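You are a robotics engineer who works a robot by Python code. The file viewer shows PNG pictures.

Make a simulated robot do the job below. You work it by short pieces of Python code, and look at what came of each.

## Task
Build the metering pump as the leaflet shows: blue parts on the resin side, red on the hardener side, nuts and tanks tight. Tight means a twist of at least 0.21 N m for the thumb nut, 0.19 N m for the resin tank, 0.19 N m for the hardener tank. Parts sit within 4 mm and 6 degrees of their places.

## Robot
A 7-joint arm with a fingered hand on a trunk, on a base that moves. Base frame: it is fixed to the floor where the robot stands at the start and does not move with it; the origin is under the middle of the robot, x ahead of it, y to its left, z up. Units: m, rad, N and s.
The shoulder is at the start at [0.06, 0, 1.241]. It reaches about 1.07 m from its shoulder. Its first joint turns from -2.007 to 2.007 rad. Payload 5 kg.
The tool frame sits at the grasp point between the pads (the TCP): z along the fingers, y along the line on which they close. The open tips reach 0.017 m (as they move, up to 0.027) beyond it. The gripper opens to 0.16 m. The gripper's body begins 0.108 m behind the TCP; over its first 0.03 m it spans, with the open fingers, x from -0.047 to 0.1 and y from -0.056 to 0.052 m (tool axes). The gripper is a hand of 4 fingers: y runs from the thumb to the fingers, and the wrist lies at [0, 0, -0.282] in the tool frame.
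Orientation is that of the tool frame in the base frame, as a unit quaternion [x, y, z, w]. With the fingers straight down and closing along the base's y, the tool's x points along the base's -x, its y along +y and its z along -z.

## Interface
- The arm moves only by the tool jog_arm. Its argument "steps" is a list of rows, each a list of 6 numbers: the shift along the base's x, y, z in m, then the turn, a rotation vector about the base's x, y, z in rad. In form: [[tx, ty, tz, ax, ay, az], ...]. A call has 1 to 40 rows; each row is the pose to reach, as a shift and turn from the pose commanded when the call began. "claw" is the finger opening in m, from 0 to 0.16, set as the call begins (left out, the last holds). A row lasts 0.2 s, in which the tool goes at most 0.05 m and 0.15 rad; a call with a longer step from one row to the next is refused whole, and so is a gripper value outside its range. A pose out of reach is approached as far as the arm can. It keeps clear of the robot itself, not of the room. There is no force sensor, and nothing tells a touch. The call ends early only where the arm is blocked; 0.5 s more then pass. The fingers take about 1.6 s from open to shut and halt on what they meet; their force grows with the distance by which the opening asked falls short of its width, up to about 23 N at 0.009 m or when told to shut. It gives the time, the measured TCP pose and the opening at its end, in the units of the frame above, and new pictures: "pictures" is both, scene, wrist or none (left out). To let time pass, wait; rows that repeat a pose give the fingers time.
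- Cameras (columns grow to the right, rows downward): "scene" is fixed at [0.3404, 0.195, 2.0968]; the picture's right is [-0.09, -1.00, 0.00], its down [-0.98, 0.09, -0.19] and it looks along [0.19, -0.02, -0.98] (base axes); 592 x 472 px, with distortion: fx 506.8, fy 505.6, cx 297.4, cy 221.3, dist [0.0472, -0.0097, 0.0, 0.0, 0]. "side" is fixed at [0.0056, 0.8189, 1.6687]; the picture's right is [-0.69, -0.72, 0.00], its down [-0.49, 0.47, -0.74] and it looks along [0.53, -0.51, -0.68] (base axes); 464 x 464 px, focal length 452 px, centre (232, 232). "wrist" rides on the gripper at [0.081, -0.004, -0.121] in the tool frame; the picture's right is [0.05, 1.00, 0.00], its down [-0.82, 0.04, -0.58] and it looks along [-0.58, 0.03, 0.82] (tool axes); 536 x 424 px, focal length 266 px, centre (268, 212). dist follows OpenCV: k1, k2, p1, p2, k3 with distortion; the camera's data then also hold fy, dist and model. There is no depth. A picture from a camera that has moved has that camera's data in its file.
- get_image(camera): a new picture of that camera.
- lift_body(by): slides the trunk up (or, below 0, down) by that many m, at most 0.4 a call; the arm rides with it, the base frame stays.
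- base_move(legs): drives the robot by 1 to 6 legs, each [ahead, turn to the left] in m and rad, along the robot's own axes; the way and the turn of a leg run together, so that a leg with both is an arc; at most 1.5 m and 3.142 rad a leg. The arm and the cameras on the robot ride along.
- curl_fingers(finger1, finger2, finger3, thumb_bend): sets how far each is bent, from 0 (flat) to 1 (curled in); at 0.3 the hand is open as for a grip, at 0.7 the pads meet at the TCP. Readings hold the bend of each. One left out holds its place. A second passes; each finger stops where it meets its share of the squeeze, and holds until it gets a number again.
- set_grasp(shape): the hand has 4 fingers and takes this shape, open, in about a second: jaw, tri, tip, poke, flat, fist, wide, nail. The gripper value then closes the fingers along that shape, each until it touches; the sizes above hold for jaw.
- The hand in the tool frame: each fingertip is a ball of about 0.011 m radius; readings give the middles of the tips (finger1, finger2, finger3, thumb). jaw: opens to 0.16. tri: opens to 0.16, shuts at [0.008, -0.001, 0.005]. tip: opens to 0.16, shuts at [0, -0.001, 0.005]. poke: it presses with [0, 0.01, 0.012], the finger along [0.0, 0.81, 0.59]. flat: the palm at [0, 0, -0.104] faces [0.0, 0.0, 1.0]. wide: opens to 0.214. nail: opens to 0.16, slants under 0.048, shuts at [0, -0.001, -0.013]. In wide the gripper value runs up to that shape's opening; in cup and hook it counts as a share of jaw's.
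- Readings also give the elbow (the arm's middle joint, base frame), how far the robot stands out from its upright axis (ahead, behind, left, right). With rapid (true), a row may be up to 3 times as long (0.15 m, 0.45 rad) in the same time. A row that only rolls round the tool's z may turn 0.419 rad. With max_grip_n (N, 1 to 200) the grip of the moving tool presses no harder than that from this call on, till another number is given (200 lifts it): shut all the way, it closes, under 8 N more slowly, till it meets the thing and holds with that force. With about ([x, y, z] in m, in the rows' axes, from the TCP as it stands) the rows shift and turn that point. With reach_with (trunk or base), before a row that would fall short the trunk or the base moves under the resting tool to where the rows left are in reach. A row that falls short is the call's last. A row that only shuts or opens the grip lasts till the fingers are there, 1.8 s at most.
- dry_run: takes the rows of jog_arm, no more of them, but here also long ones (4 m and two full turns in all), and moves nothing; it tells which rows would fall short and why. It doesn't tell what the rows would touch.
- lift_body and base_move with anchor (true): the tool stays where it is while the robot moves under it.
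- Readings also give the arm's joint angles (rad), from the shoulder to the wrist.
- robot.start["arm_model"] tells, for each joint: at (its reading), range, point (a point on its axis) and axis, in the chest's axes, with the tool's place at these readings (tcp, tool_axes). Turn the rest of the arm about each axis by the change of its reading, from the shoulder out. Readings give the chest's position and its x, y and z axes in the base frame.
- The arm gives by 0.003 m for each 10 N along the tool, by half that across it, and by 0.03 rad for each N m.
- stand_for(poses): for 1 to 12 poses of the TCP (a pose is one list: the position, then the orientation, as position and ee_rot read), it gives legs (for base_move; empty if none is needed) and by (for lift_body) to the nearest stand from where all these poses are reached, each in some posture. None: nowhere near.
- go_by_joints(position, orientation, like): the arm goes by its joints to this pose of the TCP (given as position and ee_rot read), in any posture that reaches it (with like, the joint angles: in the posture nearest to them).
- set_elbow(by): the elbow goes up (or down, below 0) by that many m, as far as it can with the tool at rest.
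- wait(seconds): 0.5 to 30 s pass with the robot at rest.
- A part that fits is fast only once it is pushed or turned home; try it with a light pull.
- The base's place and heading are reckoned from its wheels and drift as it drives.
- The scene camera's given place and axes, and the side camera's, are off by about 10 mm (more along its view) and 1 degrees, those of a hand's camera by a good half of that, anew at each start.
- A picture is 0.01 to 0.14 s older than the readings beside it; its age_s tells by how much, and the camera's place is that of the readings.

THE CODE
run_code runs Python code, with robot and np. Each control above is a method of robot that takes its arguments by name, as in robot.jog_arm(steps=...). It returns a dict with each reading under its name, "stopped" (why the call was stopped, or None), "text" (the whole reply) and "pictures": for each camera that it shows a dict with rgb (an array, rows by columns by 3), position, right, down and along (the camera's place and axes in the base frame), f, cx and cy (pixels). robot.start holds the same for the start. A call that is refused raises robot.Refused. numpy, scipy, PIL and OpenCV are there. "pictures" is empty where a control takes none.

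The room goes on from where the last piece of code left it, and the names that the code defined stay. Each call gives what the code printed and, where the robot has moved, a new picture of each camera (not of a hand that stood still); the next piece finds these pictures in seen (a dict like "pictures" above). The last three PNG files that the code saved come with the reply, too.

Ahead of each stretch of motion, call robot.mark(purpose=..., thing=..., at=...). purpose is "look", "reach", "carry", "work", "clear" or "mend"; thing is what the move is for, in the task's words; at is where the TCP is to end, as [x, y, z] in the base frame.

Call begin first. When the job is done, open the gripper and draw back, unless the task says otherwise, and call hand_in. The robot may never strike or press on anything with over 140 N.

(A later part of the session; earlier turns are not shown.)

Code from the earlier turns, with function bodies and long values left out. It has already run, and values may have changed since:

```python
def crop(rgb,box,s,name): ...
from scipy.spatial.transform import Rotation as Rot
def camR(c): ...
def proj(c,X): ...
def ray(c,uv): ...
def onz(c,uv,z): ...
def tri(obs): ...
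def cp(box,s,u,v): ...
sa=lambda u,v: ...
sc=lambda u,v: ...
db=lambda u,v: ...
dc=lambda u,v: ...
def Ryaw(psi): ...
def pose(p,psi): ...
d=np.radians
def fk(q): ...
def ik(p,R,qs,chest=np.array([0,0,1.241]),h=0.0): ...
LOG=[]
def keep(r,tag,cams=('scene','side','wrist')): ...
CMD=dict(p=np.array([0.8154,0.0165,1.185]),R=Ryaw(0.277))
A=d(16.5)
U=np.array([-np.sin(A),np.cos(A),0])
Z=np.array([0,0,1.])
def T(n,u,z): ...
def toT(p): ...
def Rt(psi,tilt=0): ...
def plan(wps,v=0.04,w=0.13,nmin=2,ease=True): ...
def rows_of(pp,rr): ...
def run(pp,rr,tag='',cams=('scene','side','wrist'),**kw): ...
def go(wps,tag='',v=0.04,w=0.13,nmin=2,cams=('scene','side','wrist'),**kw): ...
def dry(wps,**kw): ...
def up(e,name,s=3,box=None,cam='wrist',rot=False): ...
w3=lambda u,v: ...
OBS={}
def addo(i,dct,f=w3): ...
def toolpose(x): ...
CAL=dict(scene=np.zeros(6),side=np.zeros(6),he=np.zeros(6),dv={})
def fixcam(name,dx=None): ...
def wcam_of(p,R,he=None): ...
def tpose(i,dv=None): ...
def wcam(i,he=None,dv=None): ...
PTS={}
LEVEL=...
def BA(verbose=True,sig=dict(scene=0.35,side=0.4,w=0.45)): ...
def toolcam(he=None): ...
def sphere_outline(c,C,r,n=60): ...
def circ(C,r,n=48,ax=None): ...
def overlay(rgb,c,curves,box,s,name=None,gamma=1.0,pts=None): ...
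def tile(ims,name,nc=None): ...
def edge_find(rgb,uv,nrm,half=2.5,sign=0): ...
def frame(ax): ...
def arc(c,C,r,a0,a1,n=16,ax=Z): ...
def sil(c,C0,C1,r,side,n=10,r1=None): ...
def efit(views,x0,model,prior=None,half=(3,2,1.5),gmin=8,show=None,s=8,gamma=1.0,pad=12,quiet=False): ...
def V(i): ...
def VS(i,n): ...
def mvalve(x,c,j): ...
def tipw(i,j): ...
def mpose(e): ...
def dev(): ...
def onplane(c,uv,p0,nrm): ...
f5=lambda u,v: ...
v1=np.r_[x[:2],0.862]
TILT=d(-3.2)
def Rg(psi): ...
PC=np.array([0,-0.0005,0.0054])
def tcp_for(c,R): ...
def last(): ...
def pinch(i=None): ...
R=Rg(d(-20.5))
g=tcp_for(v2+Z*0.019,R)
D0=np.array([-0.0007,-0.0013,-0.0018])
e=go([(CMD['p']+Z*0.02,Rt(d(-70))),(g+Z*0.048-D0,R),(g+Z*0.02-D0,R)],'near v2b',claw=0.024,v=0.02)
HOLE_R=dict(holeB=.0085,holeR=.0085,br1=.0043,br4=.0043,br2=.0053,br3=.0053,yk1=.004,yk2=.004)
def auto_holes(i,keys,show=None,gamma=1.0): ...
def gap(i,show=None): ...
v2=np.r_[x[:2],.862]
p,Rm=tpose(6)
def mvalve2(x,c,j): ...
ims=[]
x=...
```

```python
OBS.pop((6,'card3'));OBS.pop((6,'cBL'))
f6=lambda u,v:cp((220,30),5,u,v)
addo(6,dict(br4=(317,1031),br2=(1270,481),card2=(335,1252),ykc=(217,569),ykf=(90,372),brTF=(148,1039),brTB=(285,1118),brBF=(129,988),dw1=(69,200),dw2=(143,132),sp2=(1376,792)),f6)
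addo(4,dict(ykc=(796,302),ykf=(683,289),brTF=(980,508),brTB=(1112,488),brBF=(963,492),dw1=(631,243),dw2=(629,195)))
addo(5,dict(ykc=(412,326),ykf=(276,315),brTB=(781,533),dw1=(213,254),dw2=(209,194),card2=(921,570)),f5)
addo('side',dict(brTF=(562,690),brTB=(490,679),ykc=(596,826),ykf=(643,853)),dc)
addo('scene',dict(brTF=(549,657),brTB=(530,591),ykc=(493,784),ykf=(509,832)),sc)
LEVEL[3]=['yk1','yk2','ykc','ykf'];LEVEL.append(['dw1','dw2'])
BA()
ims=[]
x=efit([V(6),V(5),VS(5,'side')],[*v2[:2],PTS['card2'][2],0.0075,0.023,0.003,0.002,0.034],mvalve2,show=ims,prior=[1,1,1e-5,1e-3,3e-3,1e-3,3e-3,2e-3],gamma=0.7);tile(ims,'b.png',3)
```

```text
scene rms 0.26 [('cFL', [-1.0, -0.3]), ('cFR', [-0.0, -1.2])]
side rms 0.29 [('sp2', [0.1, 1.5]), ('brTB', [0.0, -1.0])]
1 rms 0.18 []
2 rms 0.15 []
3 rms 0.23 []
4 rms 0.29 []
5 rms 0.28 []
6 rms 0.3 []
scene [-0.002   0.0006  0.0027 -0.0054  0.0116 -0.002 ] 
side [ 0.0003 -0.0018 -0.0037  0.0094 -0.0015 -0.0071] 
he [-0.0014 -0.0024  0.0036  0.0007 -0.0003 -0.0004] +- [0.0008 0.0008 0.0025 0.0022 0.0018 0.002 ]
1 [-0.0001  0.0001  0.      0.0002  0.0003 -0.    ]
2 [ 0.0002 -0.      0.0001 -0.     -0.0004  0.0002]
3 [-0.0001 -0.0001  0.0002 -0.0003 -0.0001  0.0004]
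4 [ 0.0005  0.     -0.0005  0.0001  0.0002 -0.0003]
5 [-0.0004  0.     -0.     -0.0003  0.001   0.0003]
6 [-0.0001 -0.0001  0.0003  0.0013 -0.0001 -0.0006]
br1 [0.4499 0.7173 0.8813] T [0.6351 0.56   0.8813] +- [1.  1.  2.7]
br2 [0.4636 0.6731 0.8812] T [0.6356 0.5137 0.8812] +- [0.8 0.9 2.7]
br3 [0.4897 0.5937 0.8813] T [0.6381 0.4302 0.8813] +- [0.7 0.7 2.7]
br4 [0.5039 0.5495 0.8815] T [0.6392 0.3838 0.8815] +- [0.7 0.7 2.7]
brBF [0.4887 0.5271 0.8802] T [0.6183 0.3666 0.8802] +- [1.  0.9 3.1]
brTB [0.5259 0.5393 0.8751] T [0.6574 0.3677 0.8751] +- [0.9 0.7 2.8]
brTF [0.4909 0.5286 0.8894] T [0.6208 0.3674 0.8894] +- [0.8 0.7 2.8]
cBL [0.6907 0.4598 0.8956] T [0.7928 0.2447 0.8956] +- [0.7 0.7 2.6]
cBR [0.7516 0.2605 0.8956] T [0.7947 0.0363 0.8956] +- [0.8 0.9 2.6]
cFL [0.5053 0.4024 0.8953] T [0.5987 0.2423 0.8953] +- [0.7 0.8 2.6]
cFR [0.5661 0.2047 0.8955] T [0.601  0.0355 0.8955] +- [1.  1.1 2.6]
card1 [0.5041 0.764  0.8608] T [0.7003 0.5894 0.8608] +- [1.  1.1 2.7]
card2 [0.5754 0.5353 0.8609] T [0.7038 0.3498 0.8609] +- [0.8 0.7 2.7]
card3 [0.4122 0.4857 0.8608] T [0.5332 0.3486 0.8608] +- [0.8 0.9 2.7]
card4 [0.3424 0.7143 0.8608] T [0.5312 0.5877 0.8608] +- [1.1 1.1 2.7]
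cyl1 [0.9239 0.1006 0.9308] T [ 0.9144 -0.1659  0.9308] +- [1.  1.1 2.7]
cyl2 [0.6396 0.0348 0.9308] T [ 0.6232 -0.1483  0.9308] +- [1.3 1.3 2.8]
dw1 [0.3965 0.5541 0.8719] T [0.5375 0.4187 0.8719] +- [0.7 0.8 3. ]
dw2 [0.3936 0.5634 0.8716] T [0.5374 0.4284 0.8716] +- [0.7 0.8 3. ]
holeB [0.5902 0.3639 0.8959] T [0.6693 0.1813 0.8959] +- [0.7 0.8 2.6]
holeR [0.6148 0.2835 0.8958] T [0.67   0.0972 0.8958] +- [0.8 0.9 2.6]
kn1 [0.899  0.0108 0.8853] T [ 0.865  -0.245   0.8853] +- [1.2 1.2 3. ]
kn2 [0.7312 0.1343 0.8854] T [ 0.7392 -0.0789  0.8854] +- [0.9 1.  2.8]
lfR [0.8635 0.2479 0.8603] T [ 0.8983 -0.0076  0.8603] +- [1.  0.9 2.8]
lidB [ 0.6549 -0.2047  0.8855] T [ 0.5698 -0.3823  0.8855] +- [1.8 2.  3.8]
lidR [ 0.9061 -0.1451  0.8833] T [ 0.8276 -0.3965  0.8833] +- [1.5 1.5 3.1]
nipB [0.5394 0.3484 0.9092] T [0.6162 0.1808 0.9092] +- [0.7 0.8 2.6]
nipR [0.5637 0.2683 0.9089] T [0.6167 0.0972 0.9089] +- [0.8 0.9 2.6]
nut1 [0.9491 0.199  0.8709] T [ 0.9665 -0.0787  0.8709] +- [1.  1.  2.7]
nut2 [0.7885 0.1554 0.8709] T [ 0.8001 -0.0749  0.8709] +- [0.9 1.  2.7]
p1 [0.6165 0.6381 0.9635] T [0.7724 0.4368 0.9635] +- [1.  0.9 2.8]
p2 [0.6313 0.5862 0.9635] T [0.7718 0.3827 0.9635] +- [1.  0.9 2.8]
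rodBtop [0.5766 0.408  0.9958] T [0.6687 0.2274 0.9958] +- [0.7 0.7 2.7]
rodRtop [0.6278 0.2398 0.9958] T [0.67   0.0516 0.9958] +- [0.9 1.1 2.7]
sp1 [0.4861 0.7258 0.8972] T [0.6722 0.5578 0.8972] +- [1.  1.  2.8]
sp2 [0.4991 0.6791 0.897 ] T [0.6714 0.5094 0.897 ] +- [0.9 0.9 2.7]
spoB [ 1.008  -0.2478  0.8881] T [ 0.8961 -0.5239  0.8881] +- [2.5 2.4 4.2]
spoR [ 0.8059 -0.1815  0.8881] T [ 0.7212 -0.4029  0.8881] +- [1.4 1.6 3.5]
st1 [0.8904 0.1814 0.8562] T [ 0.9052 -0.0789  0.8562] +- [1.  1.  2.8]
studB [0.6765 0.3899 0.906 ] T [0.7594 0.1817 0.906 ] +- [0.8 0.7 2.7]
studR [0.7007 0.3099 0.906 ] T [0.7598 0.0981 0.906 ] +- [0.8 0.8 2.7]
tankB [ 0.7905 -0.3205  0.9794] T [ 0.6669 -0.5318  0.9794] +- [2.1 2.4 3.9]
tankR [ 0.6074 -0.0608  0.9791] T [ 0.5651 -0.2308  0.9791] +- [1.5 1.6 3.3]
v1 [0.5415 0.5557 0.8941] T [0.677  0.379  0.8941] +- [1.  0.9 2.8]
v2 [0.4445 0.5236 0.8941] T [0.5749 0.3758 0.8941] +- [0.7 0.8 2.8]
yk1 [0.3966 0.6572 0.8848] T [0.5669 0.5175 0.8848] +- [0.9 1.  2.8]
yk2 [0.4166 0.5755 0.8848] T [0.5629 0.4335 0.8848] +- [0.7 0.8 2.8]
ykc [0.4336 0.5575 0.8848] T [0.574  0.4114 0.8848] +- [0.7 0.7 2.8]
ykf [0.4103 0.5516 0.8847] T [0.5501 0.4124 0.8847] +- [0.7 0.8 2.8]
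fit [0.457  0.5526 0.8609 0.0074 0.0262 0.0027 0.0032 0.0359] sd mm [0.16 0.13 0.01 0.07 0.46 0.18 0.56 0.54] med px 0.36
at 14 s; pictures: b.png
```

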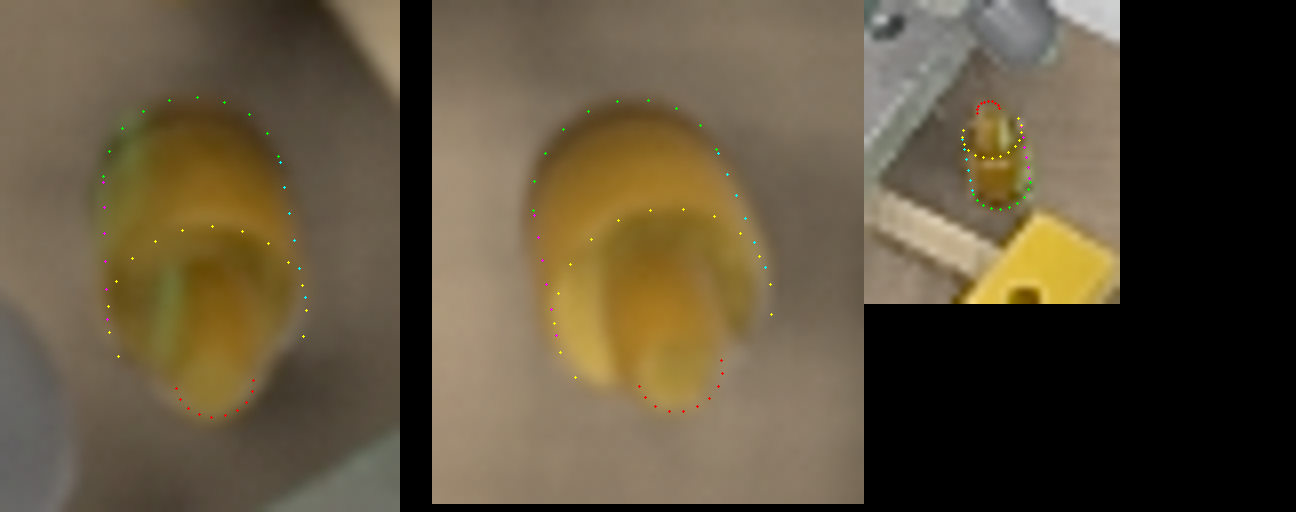

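```python
v2=np.array([0.4573,0.5526,0.861])
PC=np.array([0,0.0,0.0052])
R=Rg(A);g=tcp_for(v2+Z*0.0212,R);D0=np.array([0.0005,-0.0003,-0.0008])
e=go([(g+Z*0.019-D0,Rg(d(5))),(g+Z*0.012-D0,R),(g-D0,R)],'at v2',v=0.012)
print(pinch()-v2,dev(),e['r']['fingertips'],gap(last()))
def mvalve3(x,c,j): return mvalve2(np.r_[x[:3],0.0074,0.0255,0.0027,0.003,0.0353],c,j)
ims=[];x=efit([V(last())],v2,mvalve3,show=ims,s=6,pad=60,prior=[1,1,1e-5],gamma=.7);tile(ims,'a.png')
p,Rm=tpose(last());print(Rm.inv().apply(x+Z*0.0212-p))
```

```text
# 7 at v2 pos [0.4545 0.5546 0.891 ] w 0.0258 stopped None
   dev mm [-2.4  2.   2.8] rot [0.0106 0.0014 0.0031] q [-0.803, 0.744, 0.267, 1.946, -0.476, 0.506, -0.403] t 16.3
[-0.0026  0.002   0.0256] [-0.0021  0.0016  0.0036] [[0.0295, 0.1247, -0.0147], [0.0002, 0.0207, 0.005], [-0.03, 0.1253, -0.0152], [-0.0001, -0.0248, 0.0035]] [-0.0114  0.0102]
fit [0.4563 0.5528 0.861 ] sd mm [0.1  0.08 0.01] med px 0.64
[-0.001  -0.0024  0.0094]
at 16 s; pictures: scene, wrist, side, a.png
```

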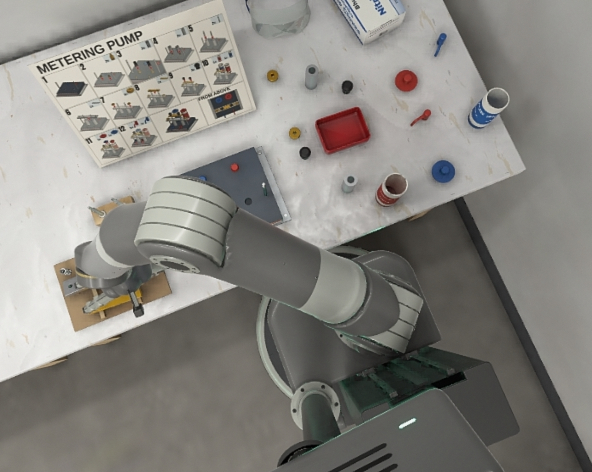

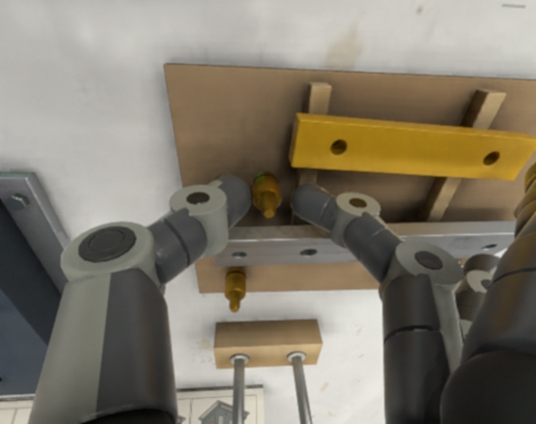

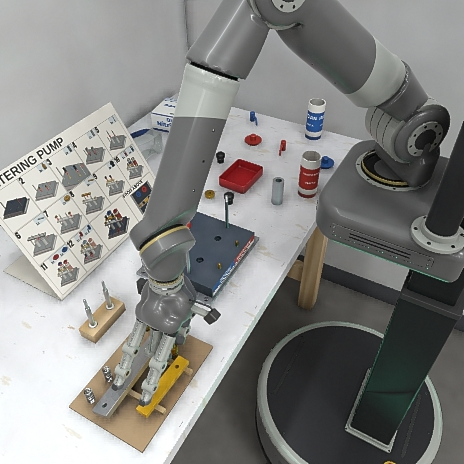

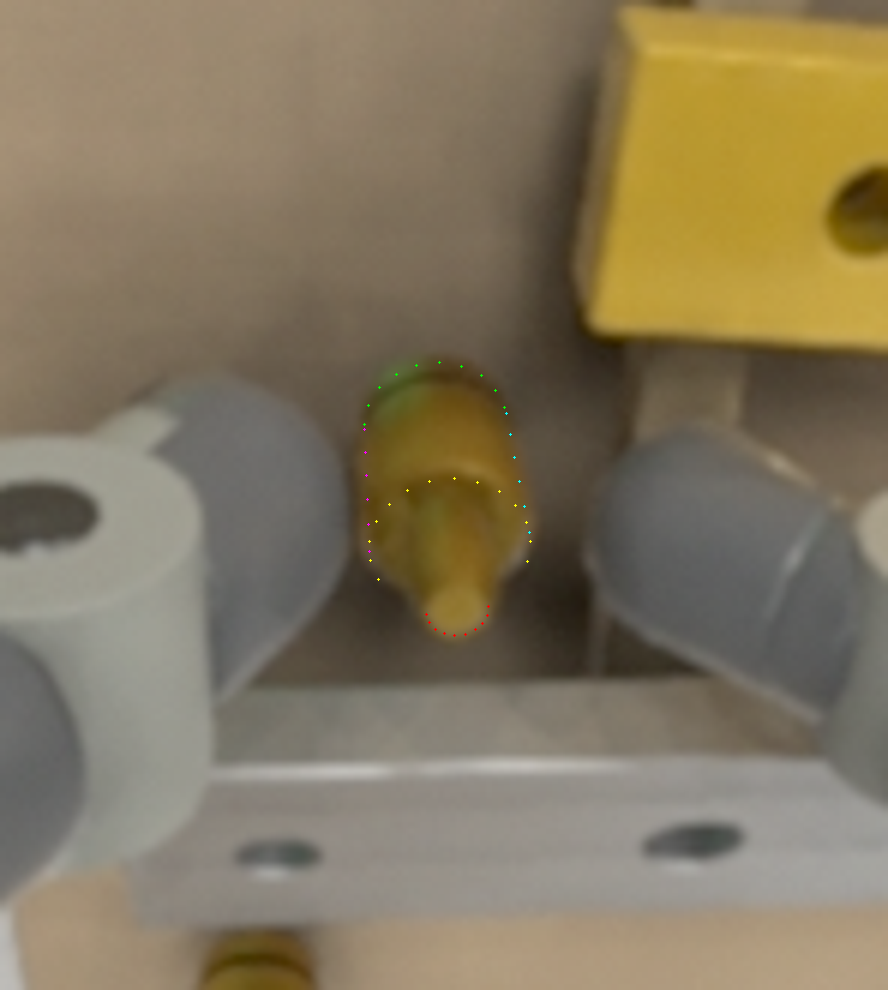

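```python
e=go([(CMD['p']+Z*0.0018,None)],'grip v2',nmin=1,claw=0.0,max_grip_n=12)
print(pinch()-v2,dev(),e['r']['fingertips'],e['r']['bend'])
ims=[];x=efit([V(last())],v2,mvalve3,show=ims,s=8,pad=45,prior=[1,1,1e-5],gamma=.7);tile(ims,'a.png')
p,Rm=tpose(last());print(Rm.inv().apply(x+Z*0.0212-p))
```

```text
# 8 grip v2 pos [0.4548 0.5557 0.8933] w 0.0148 stopped None
   dev mm [-2.1  3.1  3.3] rot [0.0106 0.0014 0.0031] q [-0.801, 0.742, 0.269, 1.944, -0.476, 0.51, -0.405] t 17.0
[-0.0025  0.0033  0.0268] [-0.0019  0.0029  0.003 ] [[0.0295, 0.1247, -0.0147], [-0.0002, 0.0188, 0.0058], [-0.03, 0.1253, -0.0152], [-0.0003, -0.0182, 0.0039]] [0.02, 0.66, 0.01, 0.67]
fit [0.4552 0.5491 0.861 ] sd mm [0.41 0.39 0.01] med px 0.09
[ 0.0016 -0.007   0.0103]
at 17 s; pictures: scene, wrist, side, a.png
```

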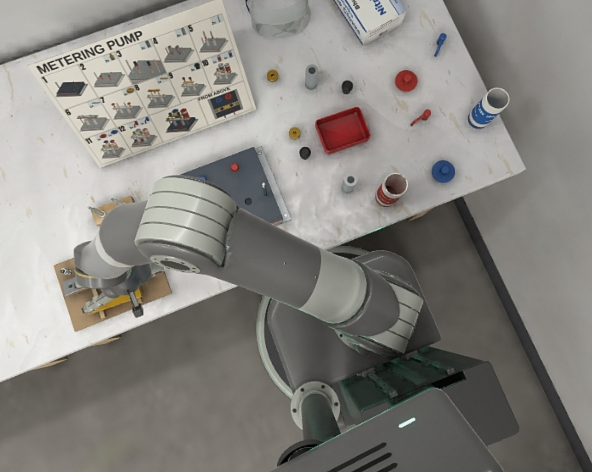

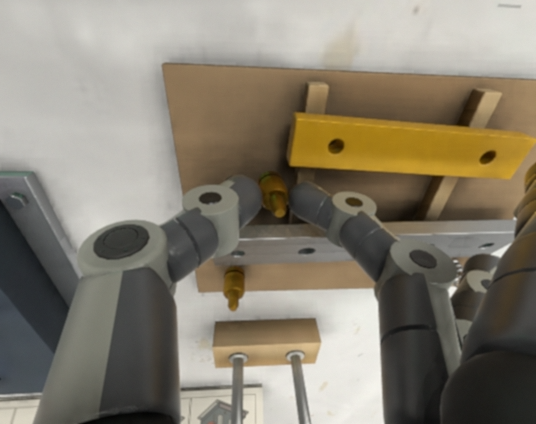

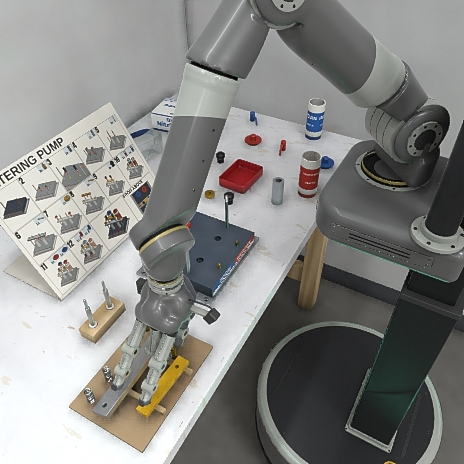

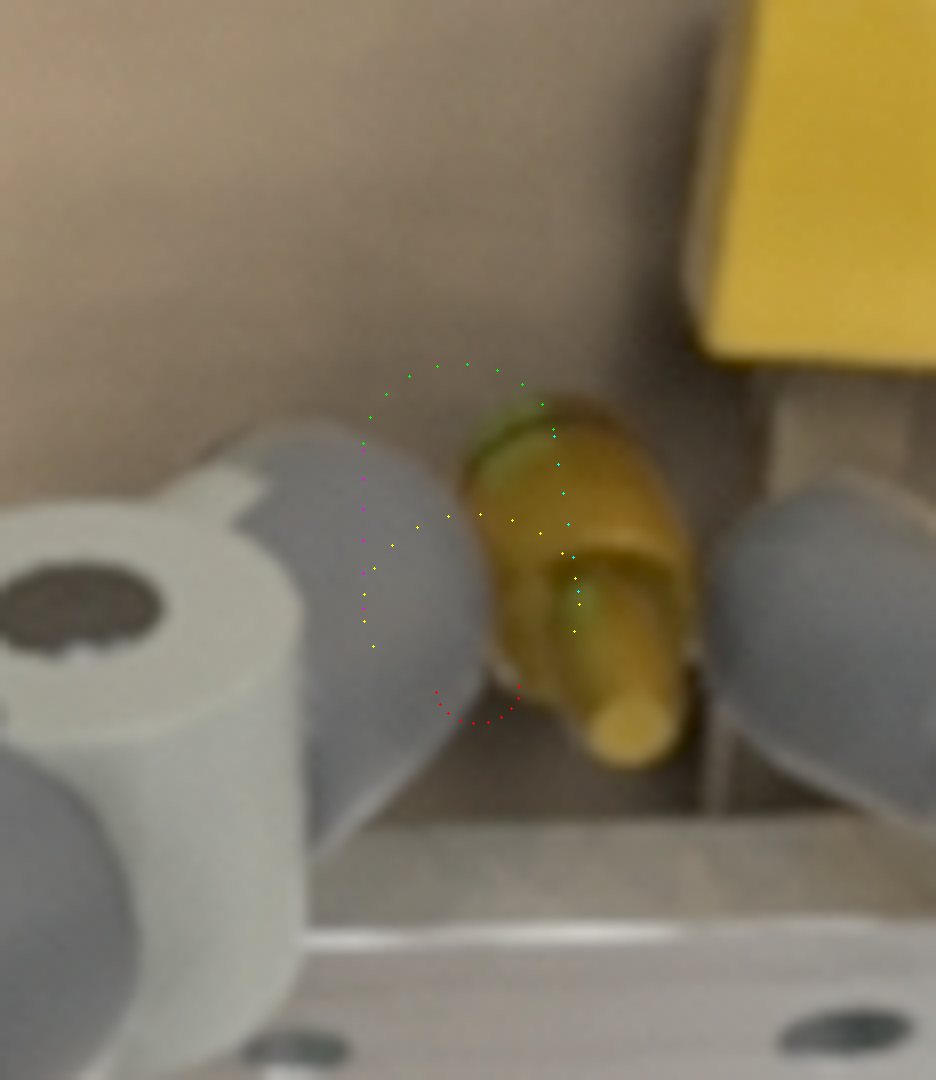

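```python
def axis_of(a,b): return frame([a,b,1.])
def valve_curves(c,b,ax,full=False):
    m=b+ax*0.003;t=b+ax*0.0255;tt=b+ax*0.0353;r=0.0074
    return [arc(c,m,r,-80,80,12,ax),sil(c,m,m+ax*0.012,r,1,6),sil(c,m,m+ax*0.012,r,-1,6),arc(c,t,r,-60,60,10,ax),arc(c,tt,0.0027,0,330,14,ax)]
def mv(x,c,j): return valve_curves(c,x[:3],axis_of(x[3],x[4]))
ims=[]
x=efit([V(8)],[*(v2+U*0.0025+Z*0.001),*(U*0.14)[:2]],mv,show=ims,s=12,pad=15,prior=[1,1,1e-5,.2,.2],gamma=.7,half=(5,3,2,1.5))
print(toT(x[:3]),toT(axis_of(x[3],x[4])))
x7=efit([V(7)],[*v2,0,0],mv,show=ims,s=12,pad=15,prior=[1,1,1e-5,.2,.2],gamma=.7,half=(5,3,2,1.5))
print(toT(x7[:3]),toT(axis_of(x7[3],x7[4])))
tile(ims,'a.png')
p,Rm=tpose(8);HB=Rm.inv().apply(x[:3]-p);HA=Rm.inv().apply(axis_of(x[3],x[4]));print(HB,HA,HB+HA*(0.005-HB[2])/HA[2])
```

```text
fit [0.4545 0.5569 0.862  0.0053 0.0755] sd mm [0.22 0.21 0.01 7.59 7.09] med px 0.27
[0.594  0.4049 0.862 ] [0.0264 0.0707 0.9971]
fit [0.4542 0.5481 0.861  0.0675 0.1374] sd mm [ 0.39  0.35  0.01 13.65 11.52] med px 0.16
[0.5911 0.3965 0.861 ] [0.1026 0.1112 0.9885]
[ 0.     -0.0006  0.031 ] [-0.028   0.1365 -0.9902] [-0.0007  0.003   0.005 ]
at 17 s; pictures: a.png
```

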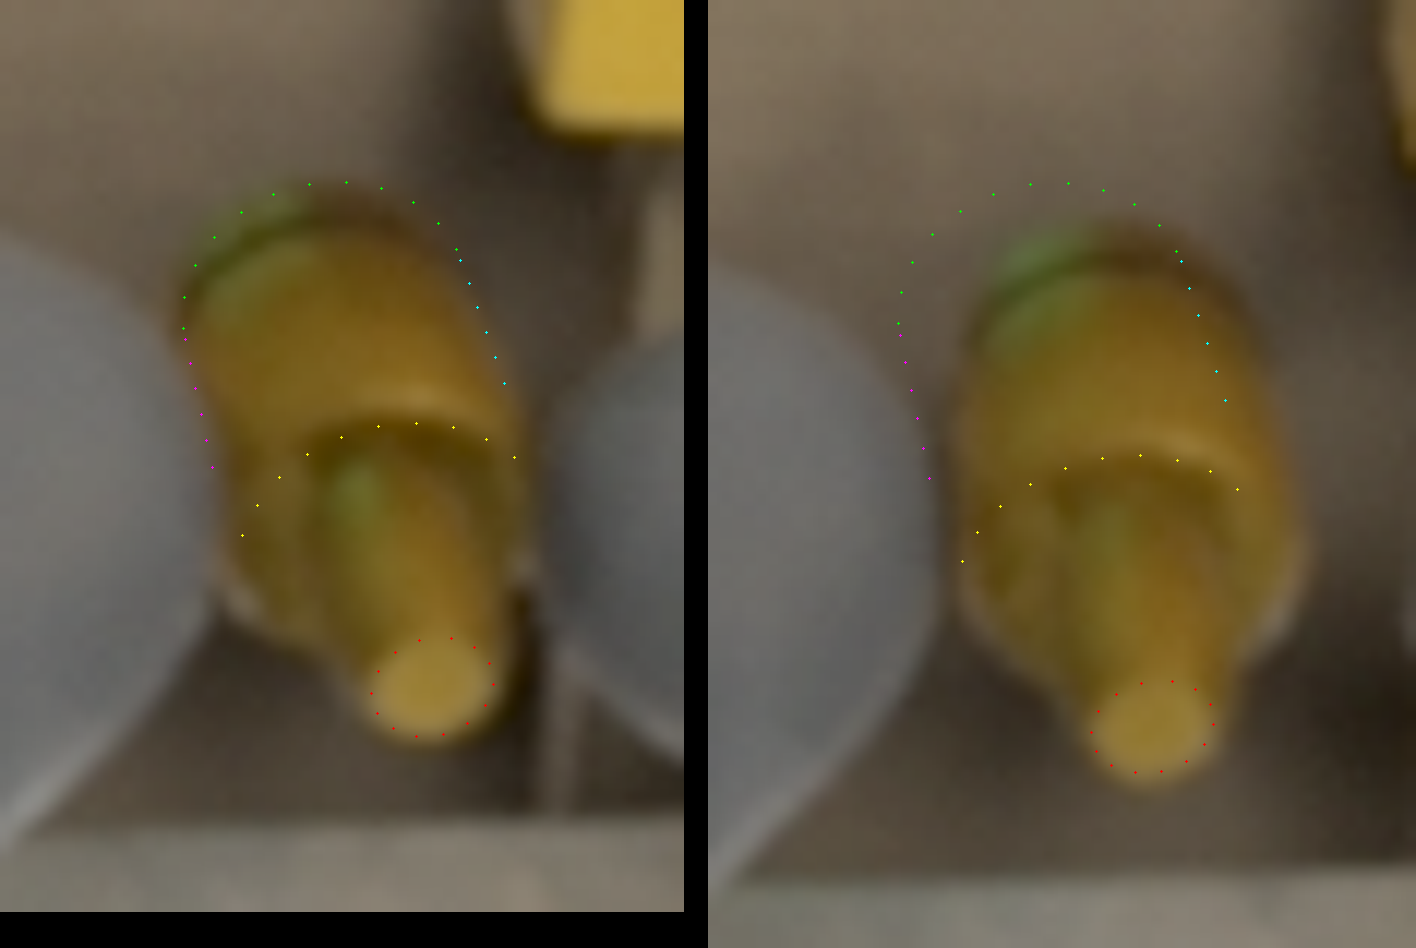

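```python
def align(a,b):
    a=frame(a);b=frame(b);c=np.cross(a,b);s=np.linalg.norm(c)
    return Rot.identity() if s<1e-9 else Rot.from_rotvec(c/s*np.arctan2(s,a@b))
def Rheld(psi,HA): return Rt(psi)*align(HA,[0,0,-1])
HA=frame([-0.015,0.1365,-0.99])
hB=PTS['holeB'].copy();hR=PTS['holeR'].copy()
R=Rheld(d(-65),HA);g=hB-R.apply(HB)
robot.mark(purpose='carry',thing='brass valve',at=list(g-Z*0.006))
p0=CMD['p'].copy()
wp=[(p0+Z*0.05,None),(T(0.62,0.34,1.03),Rheld(d(-20),HA)),(g+Z*0.125+U*0.03,R),(g+Z*0.09,R),(g+Z*0.014,R)]
e=go(wp,'valve over holeB')
def held(i,HB):
    p,R=tpose(i);return p+R.apply(HB)
print(toT(held(last(),HB)-hB),e['r']['fingertips'])
p,Rm=tpose(last());c=wcam(last())
overlay(e['pics']['wrist']['rgb'],c,valve_curves(c,held(last(),HB),Rm.apply(HA))+[circ(hB,0.0085)],(215,120,335,240),10,'a.png',gamma=.7)
```

```text
# 9 valve over holeB pos [0.5842 0.3626 0.9417] w 0.0001 stopped None
   dev mm [-2.6 -0.2  1. ] rot [0.0032 0.0003 0.0043] q [-0.744, 0.428, -0.099, 2.367, -0.215, 0.274, 0.567] t 20.9
[-0.0024  0.0001  0.0154] [[0.0298, 0.0948, 0.0041], [-0.0002, 0.0095, 0.0062], [-0.0292, 0.095, 0.0043], [0.0011, -0.009, 0.0031]]
at 21 s; pictures: scene, wrist, side, a.png
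```

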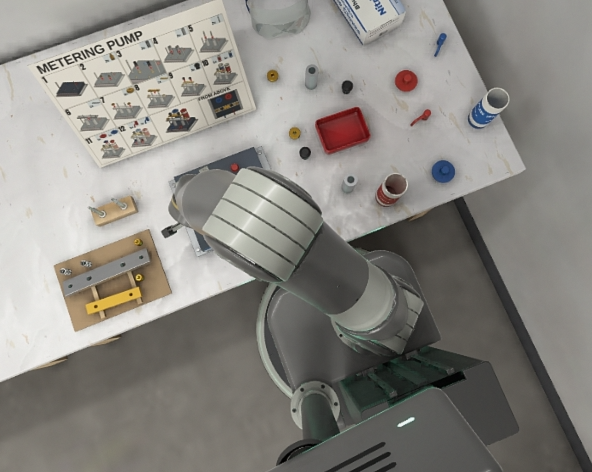

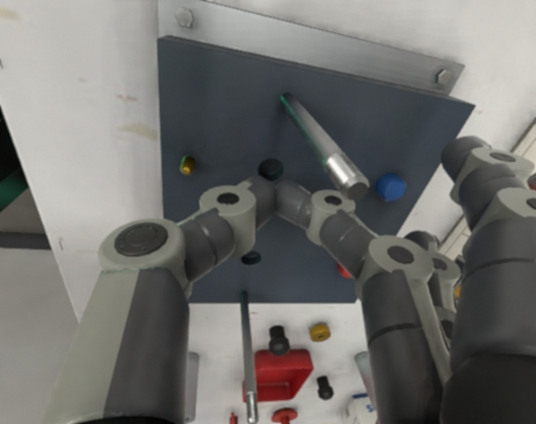

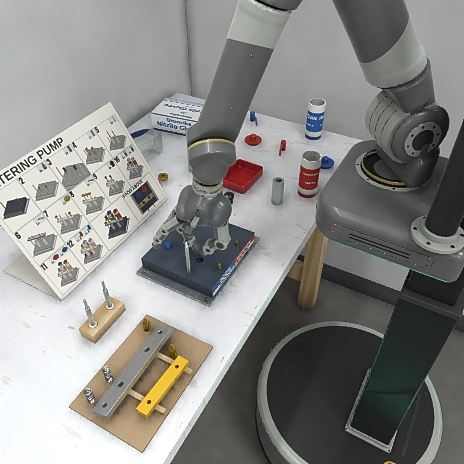

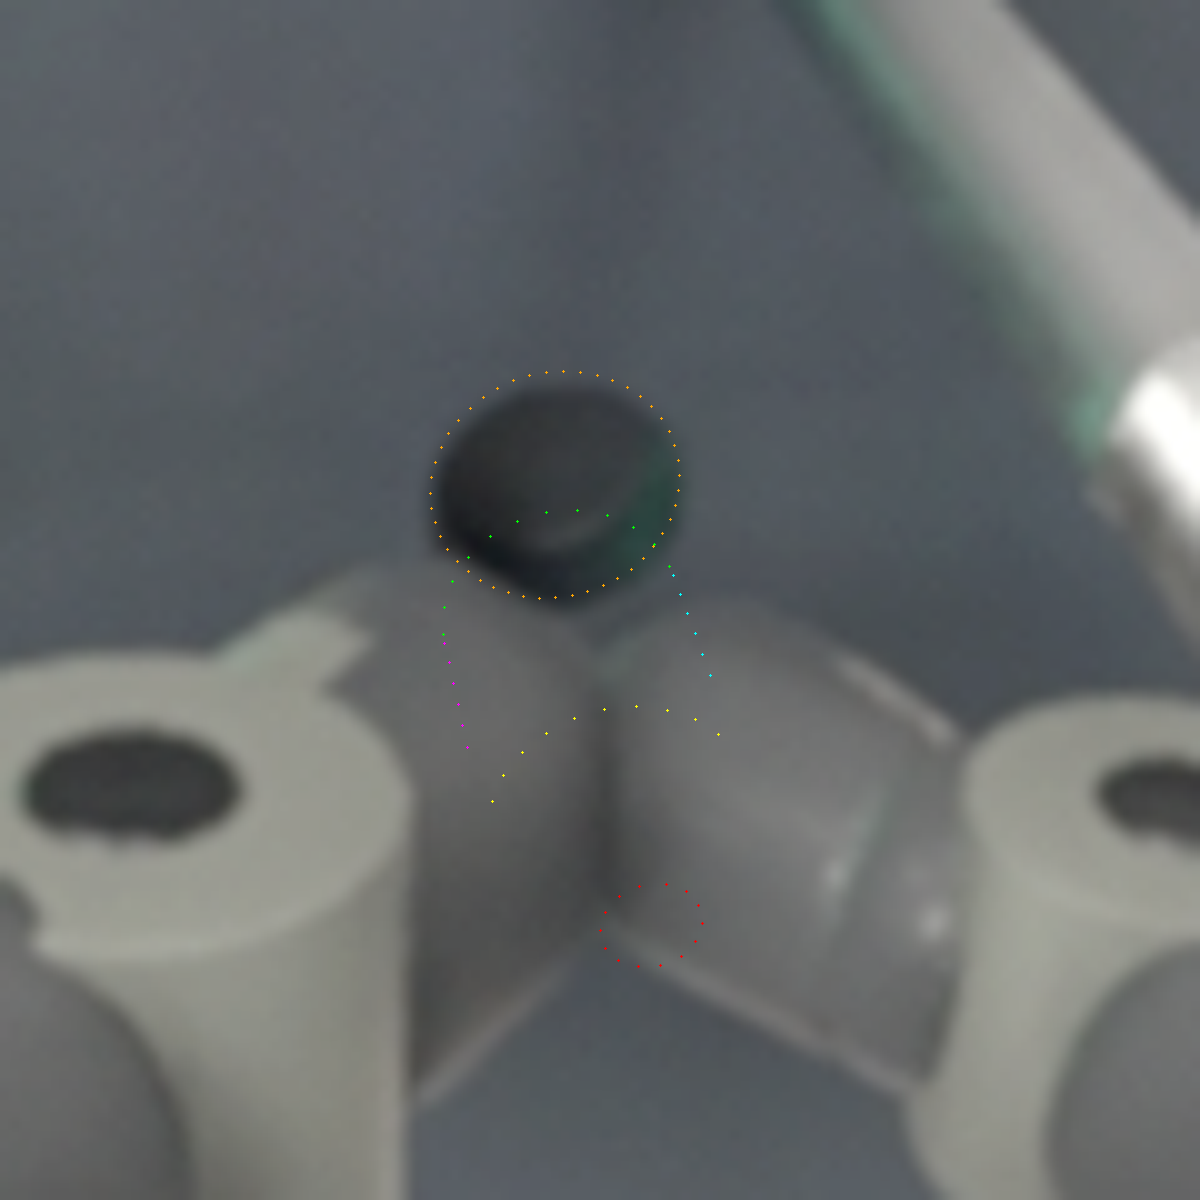

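```python
e=LOG[9]
tile([overlay(e['pics']['side']['rgb'],fixcam('side'),[circ(v2,0.0075,12)],(130,305,215,385),9),overlay(e['pics']['scene']['rgb'],fixcam('scene'),[circ(v2,0.0075,12)],(100,235,185,315),9)],'a.png')
up(e,'b.png',4,box=(130,0,500,424))
up(LOG[7],'c.png',4,box=(150,50,536,400))
```

```text
at 21 s; pictures: a.png, b.png, c.png
```

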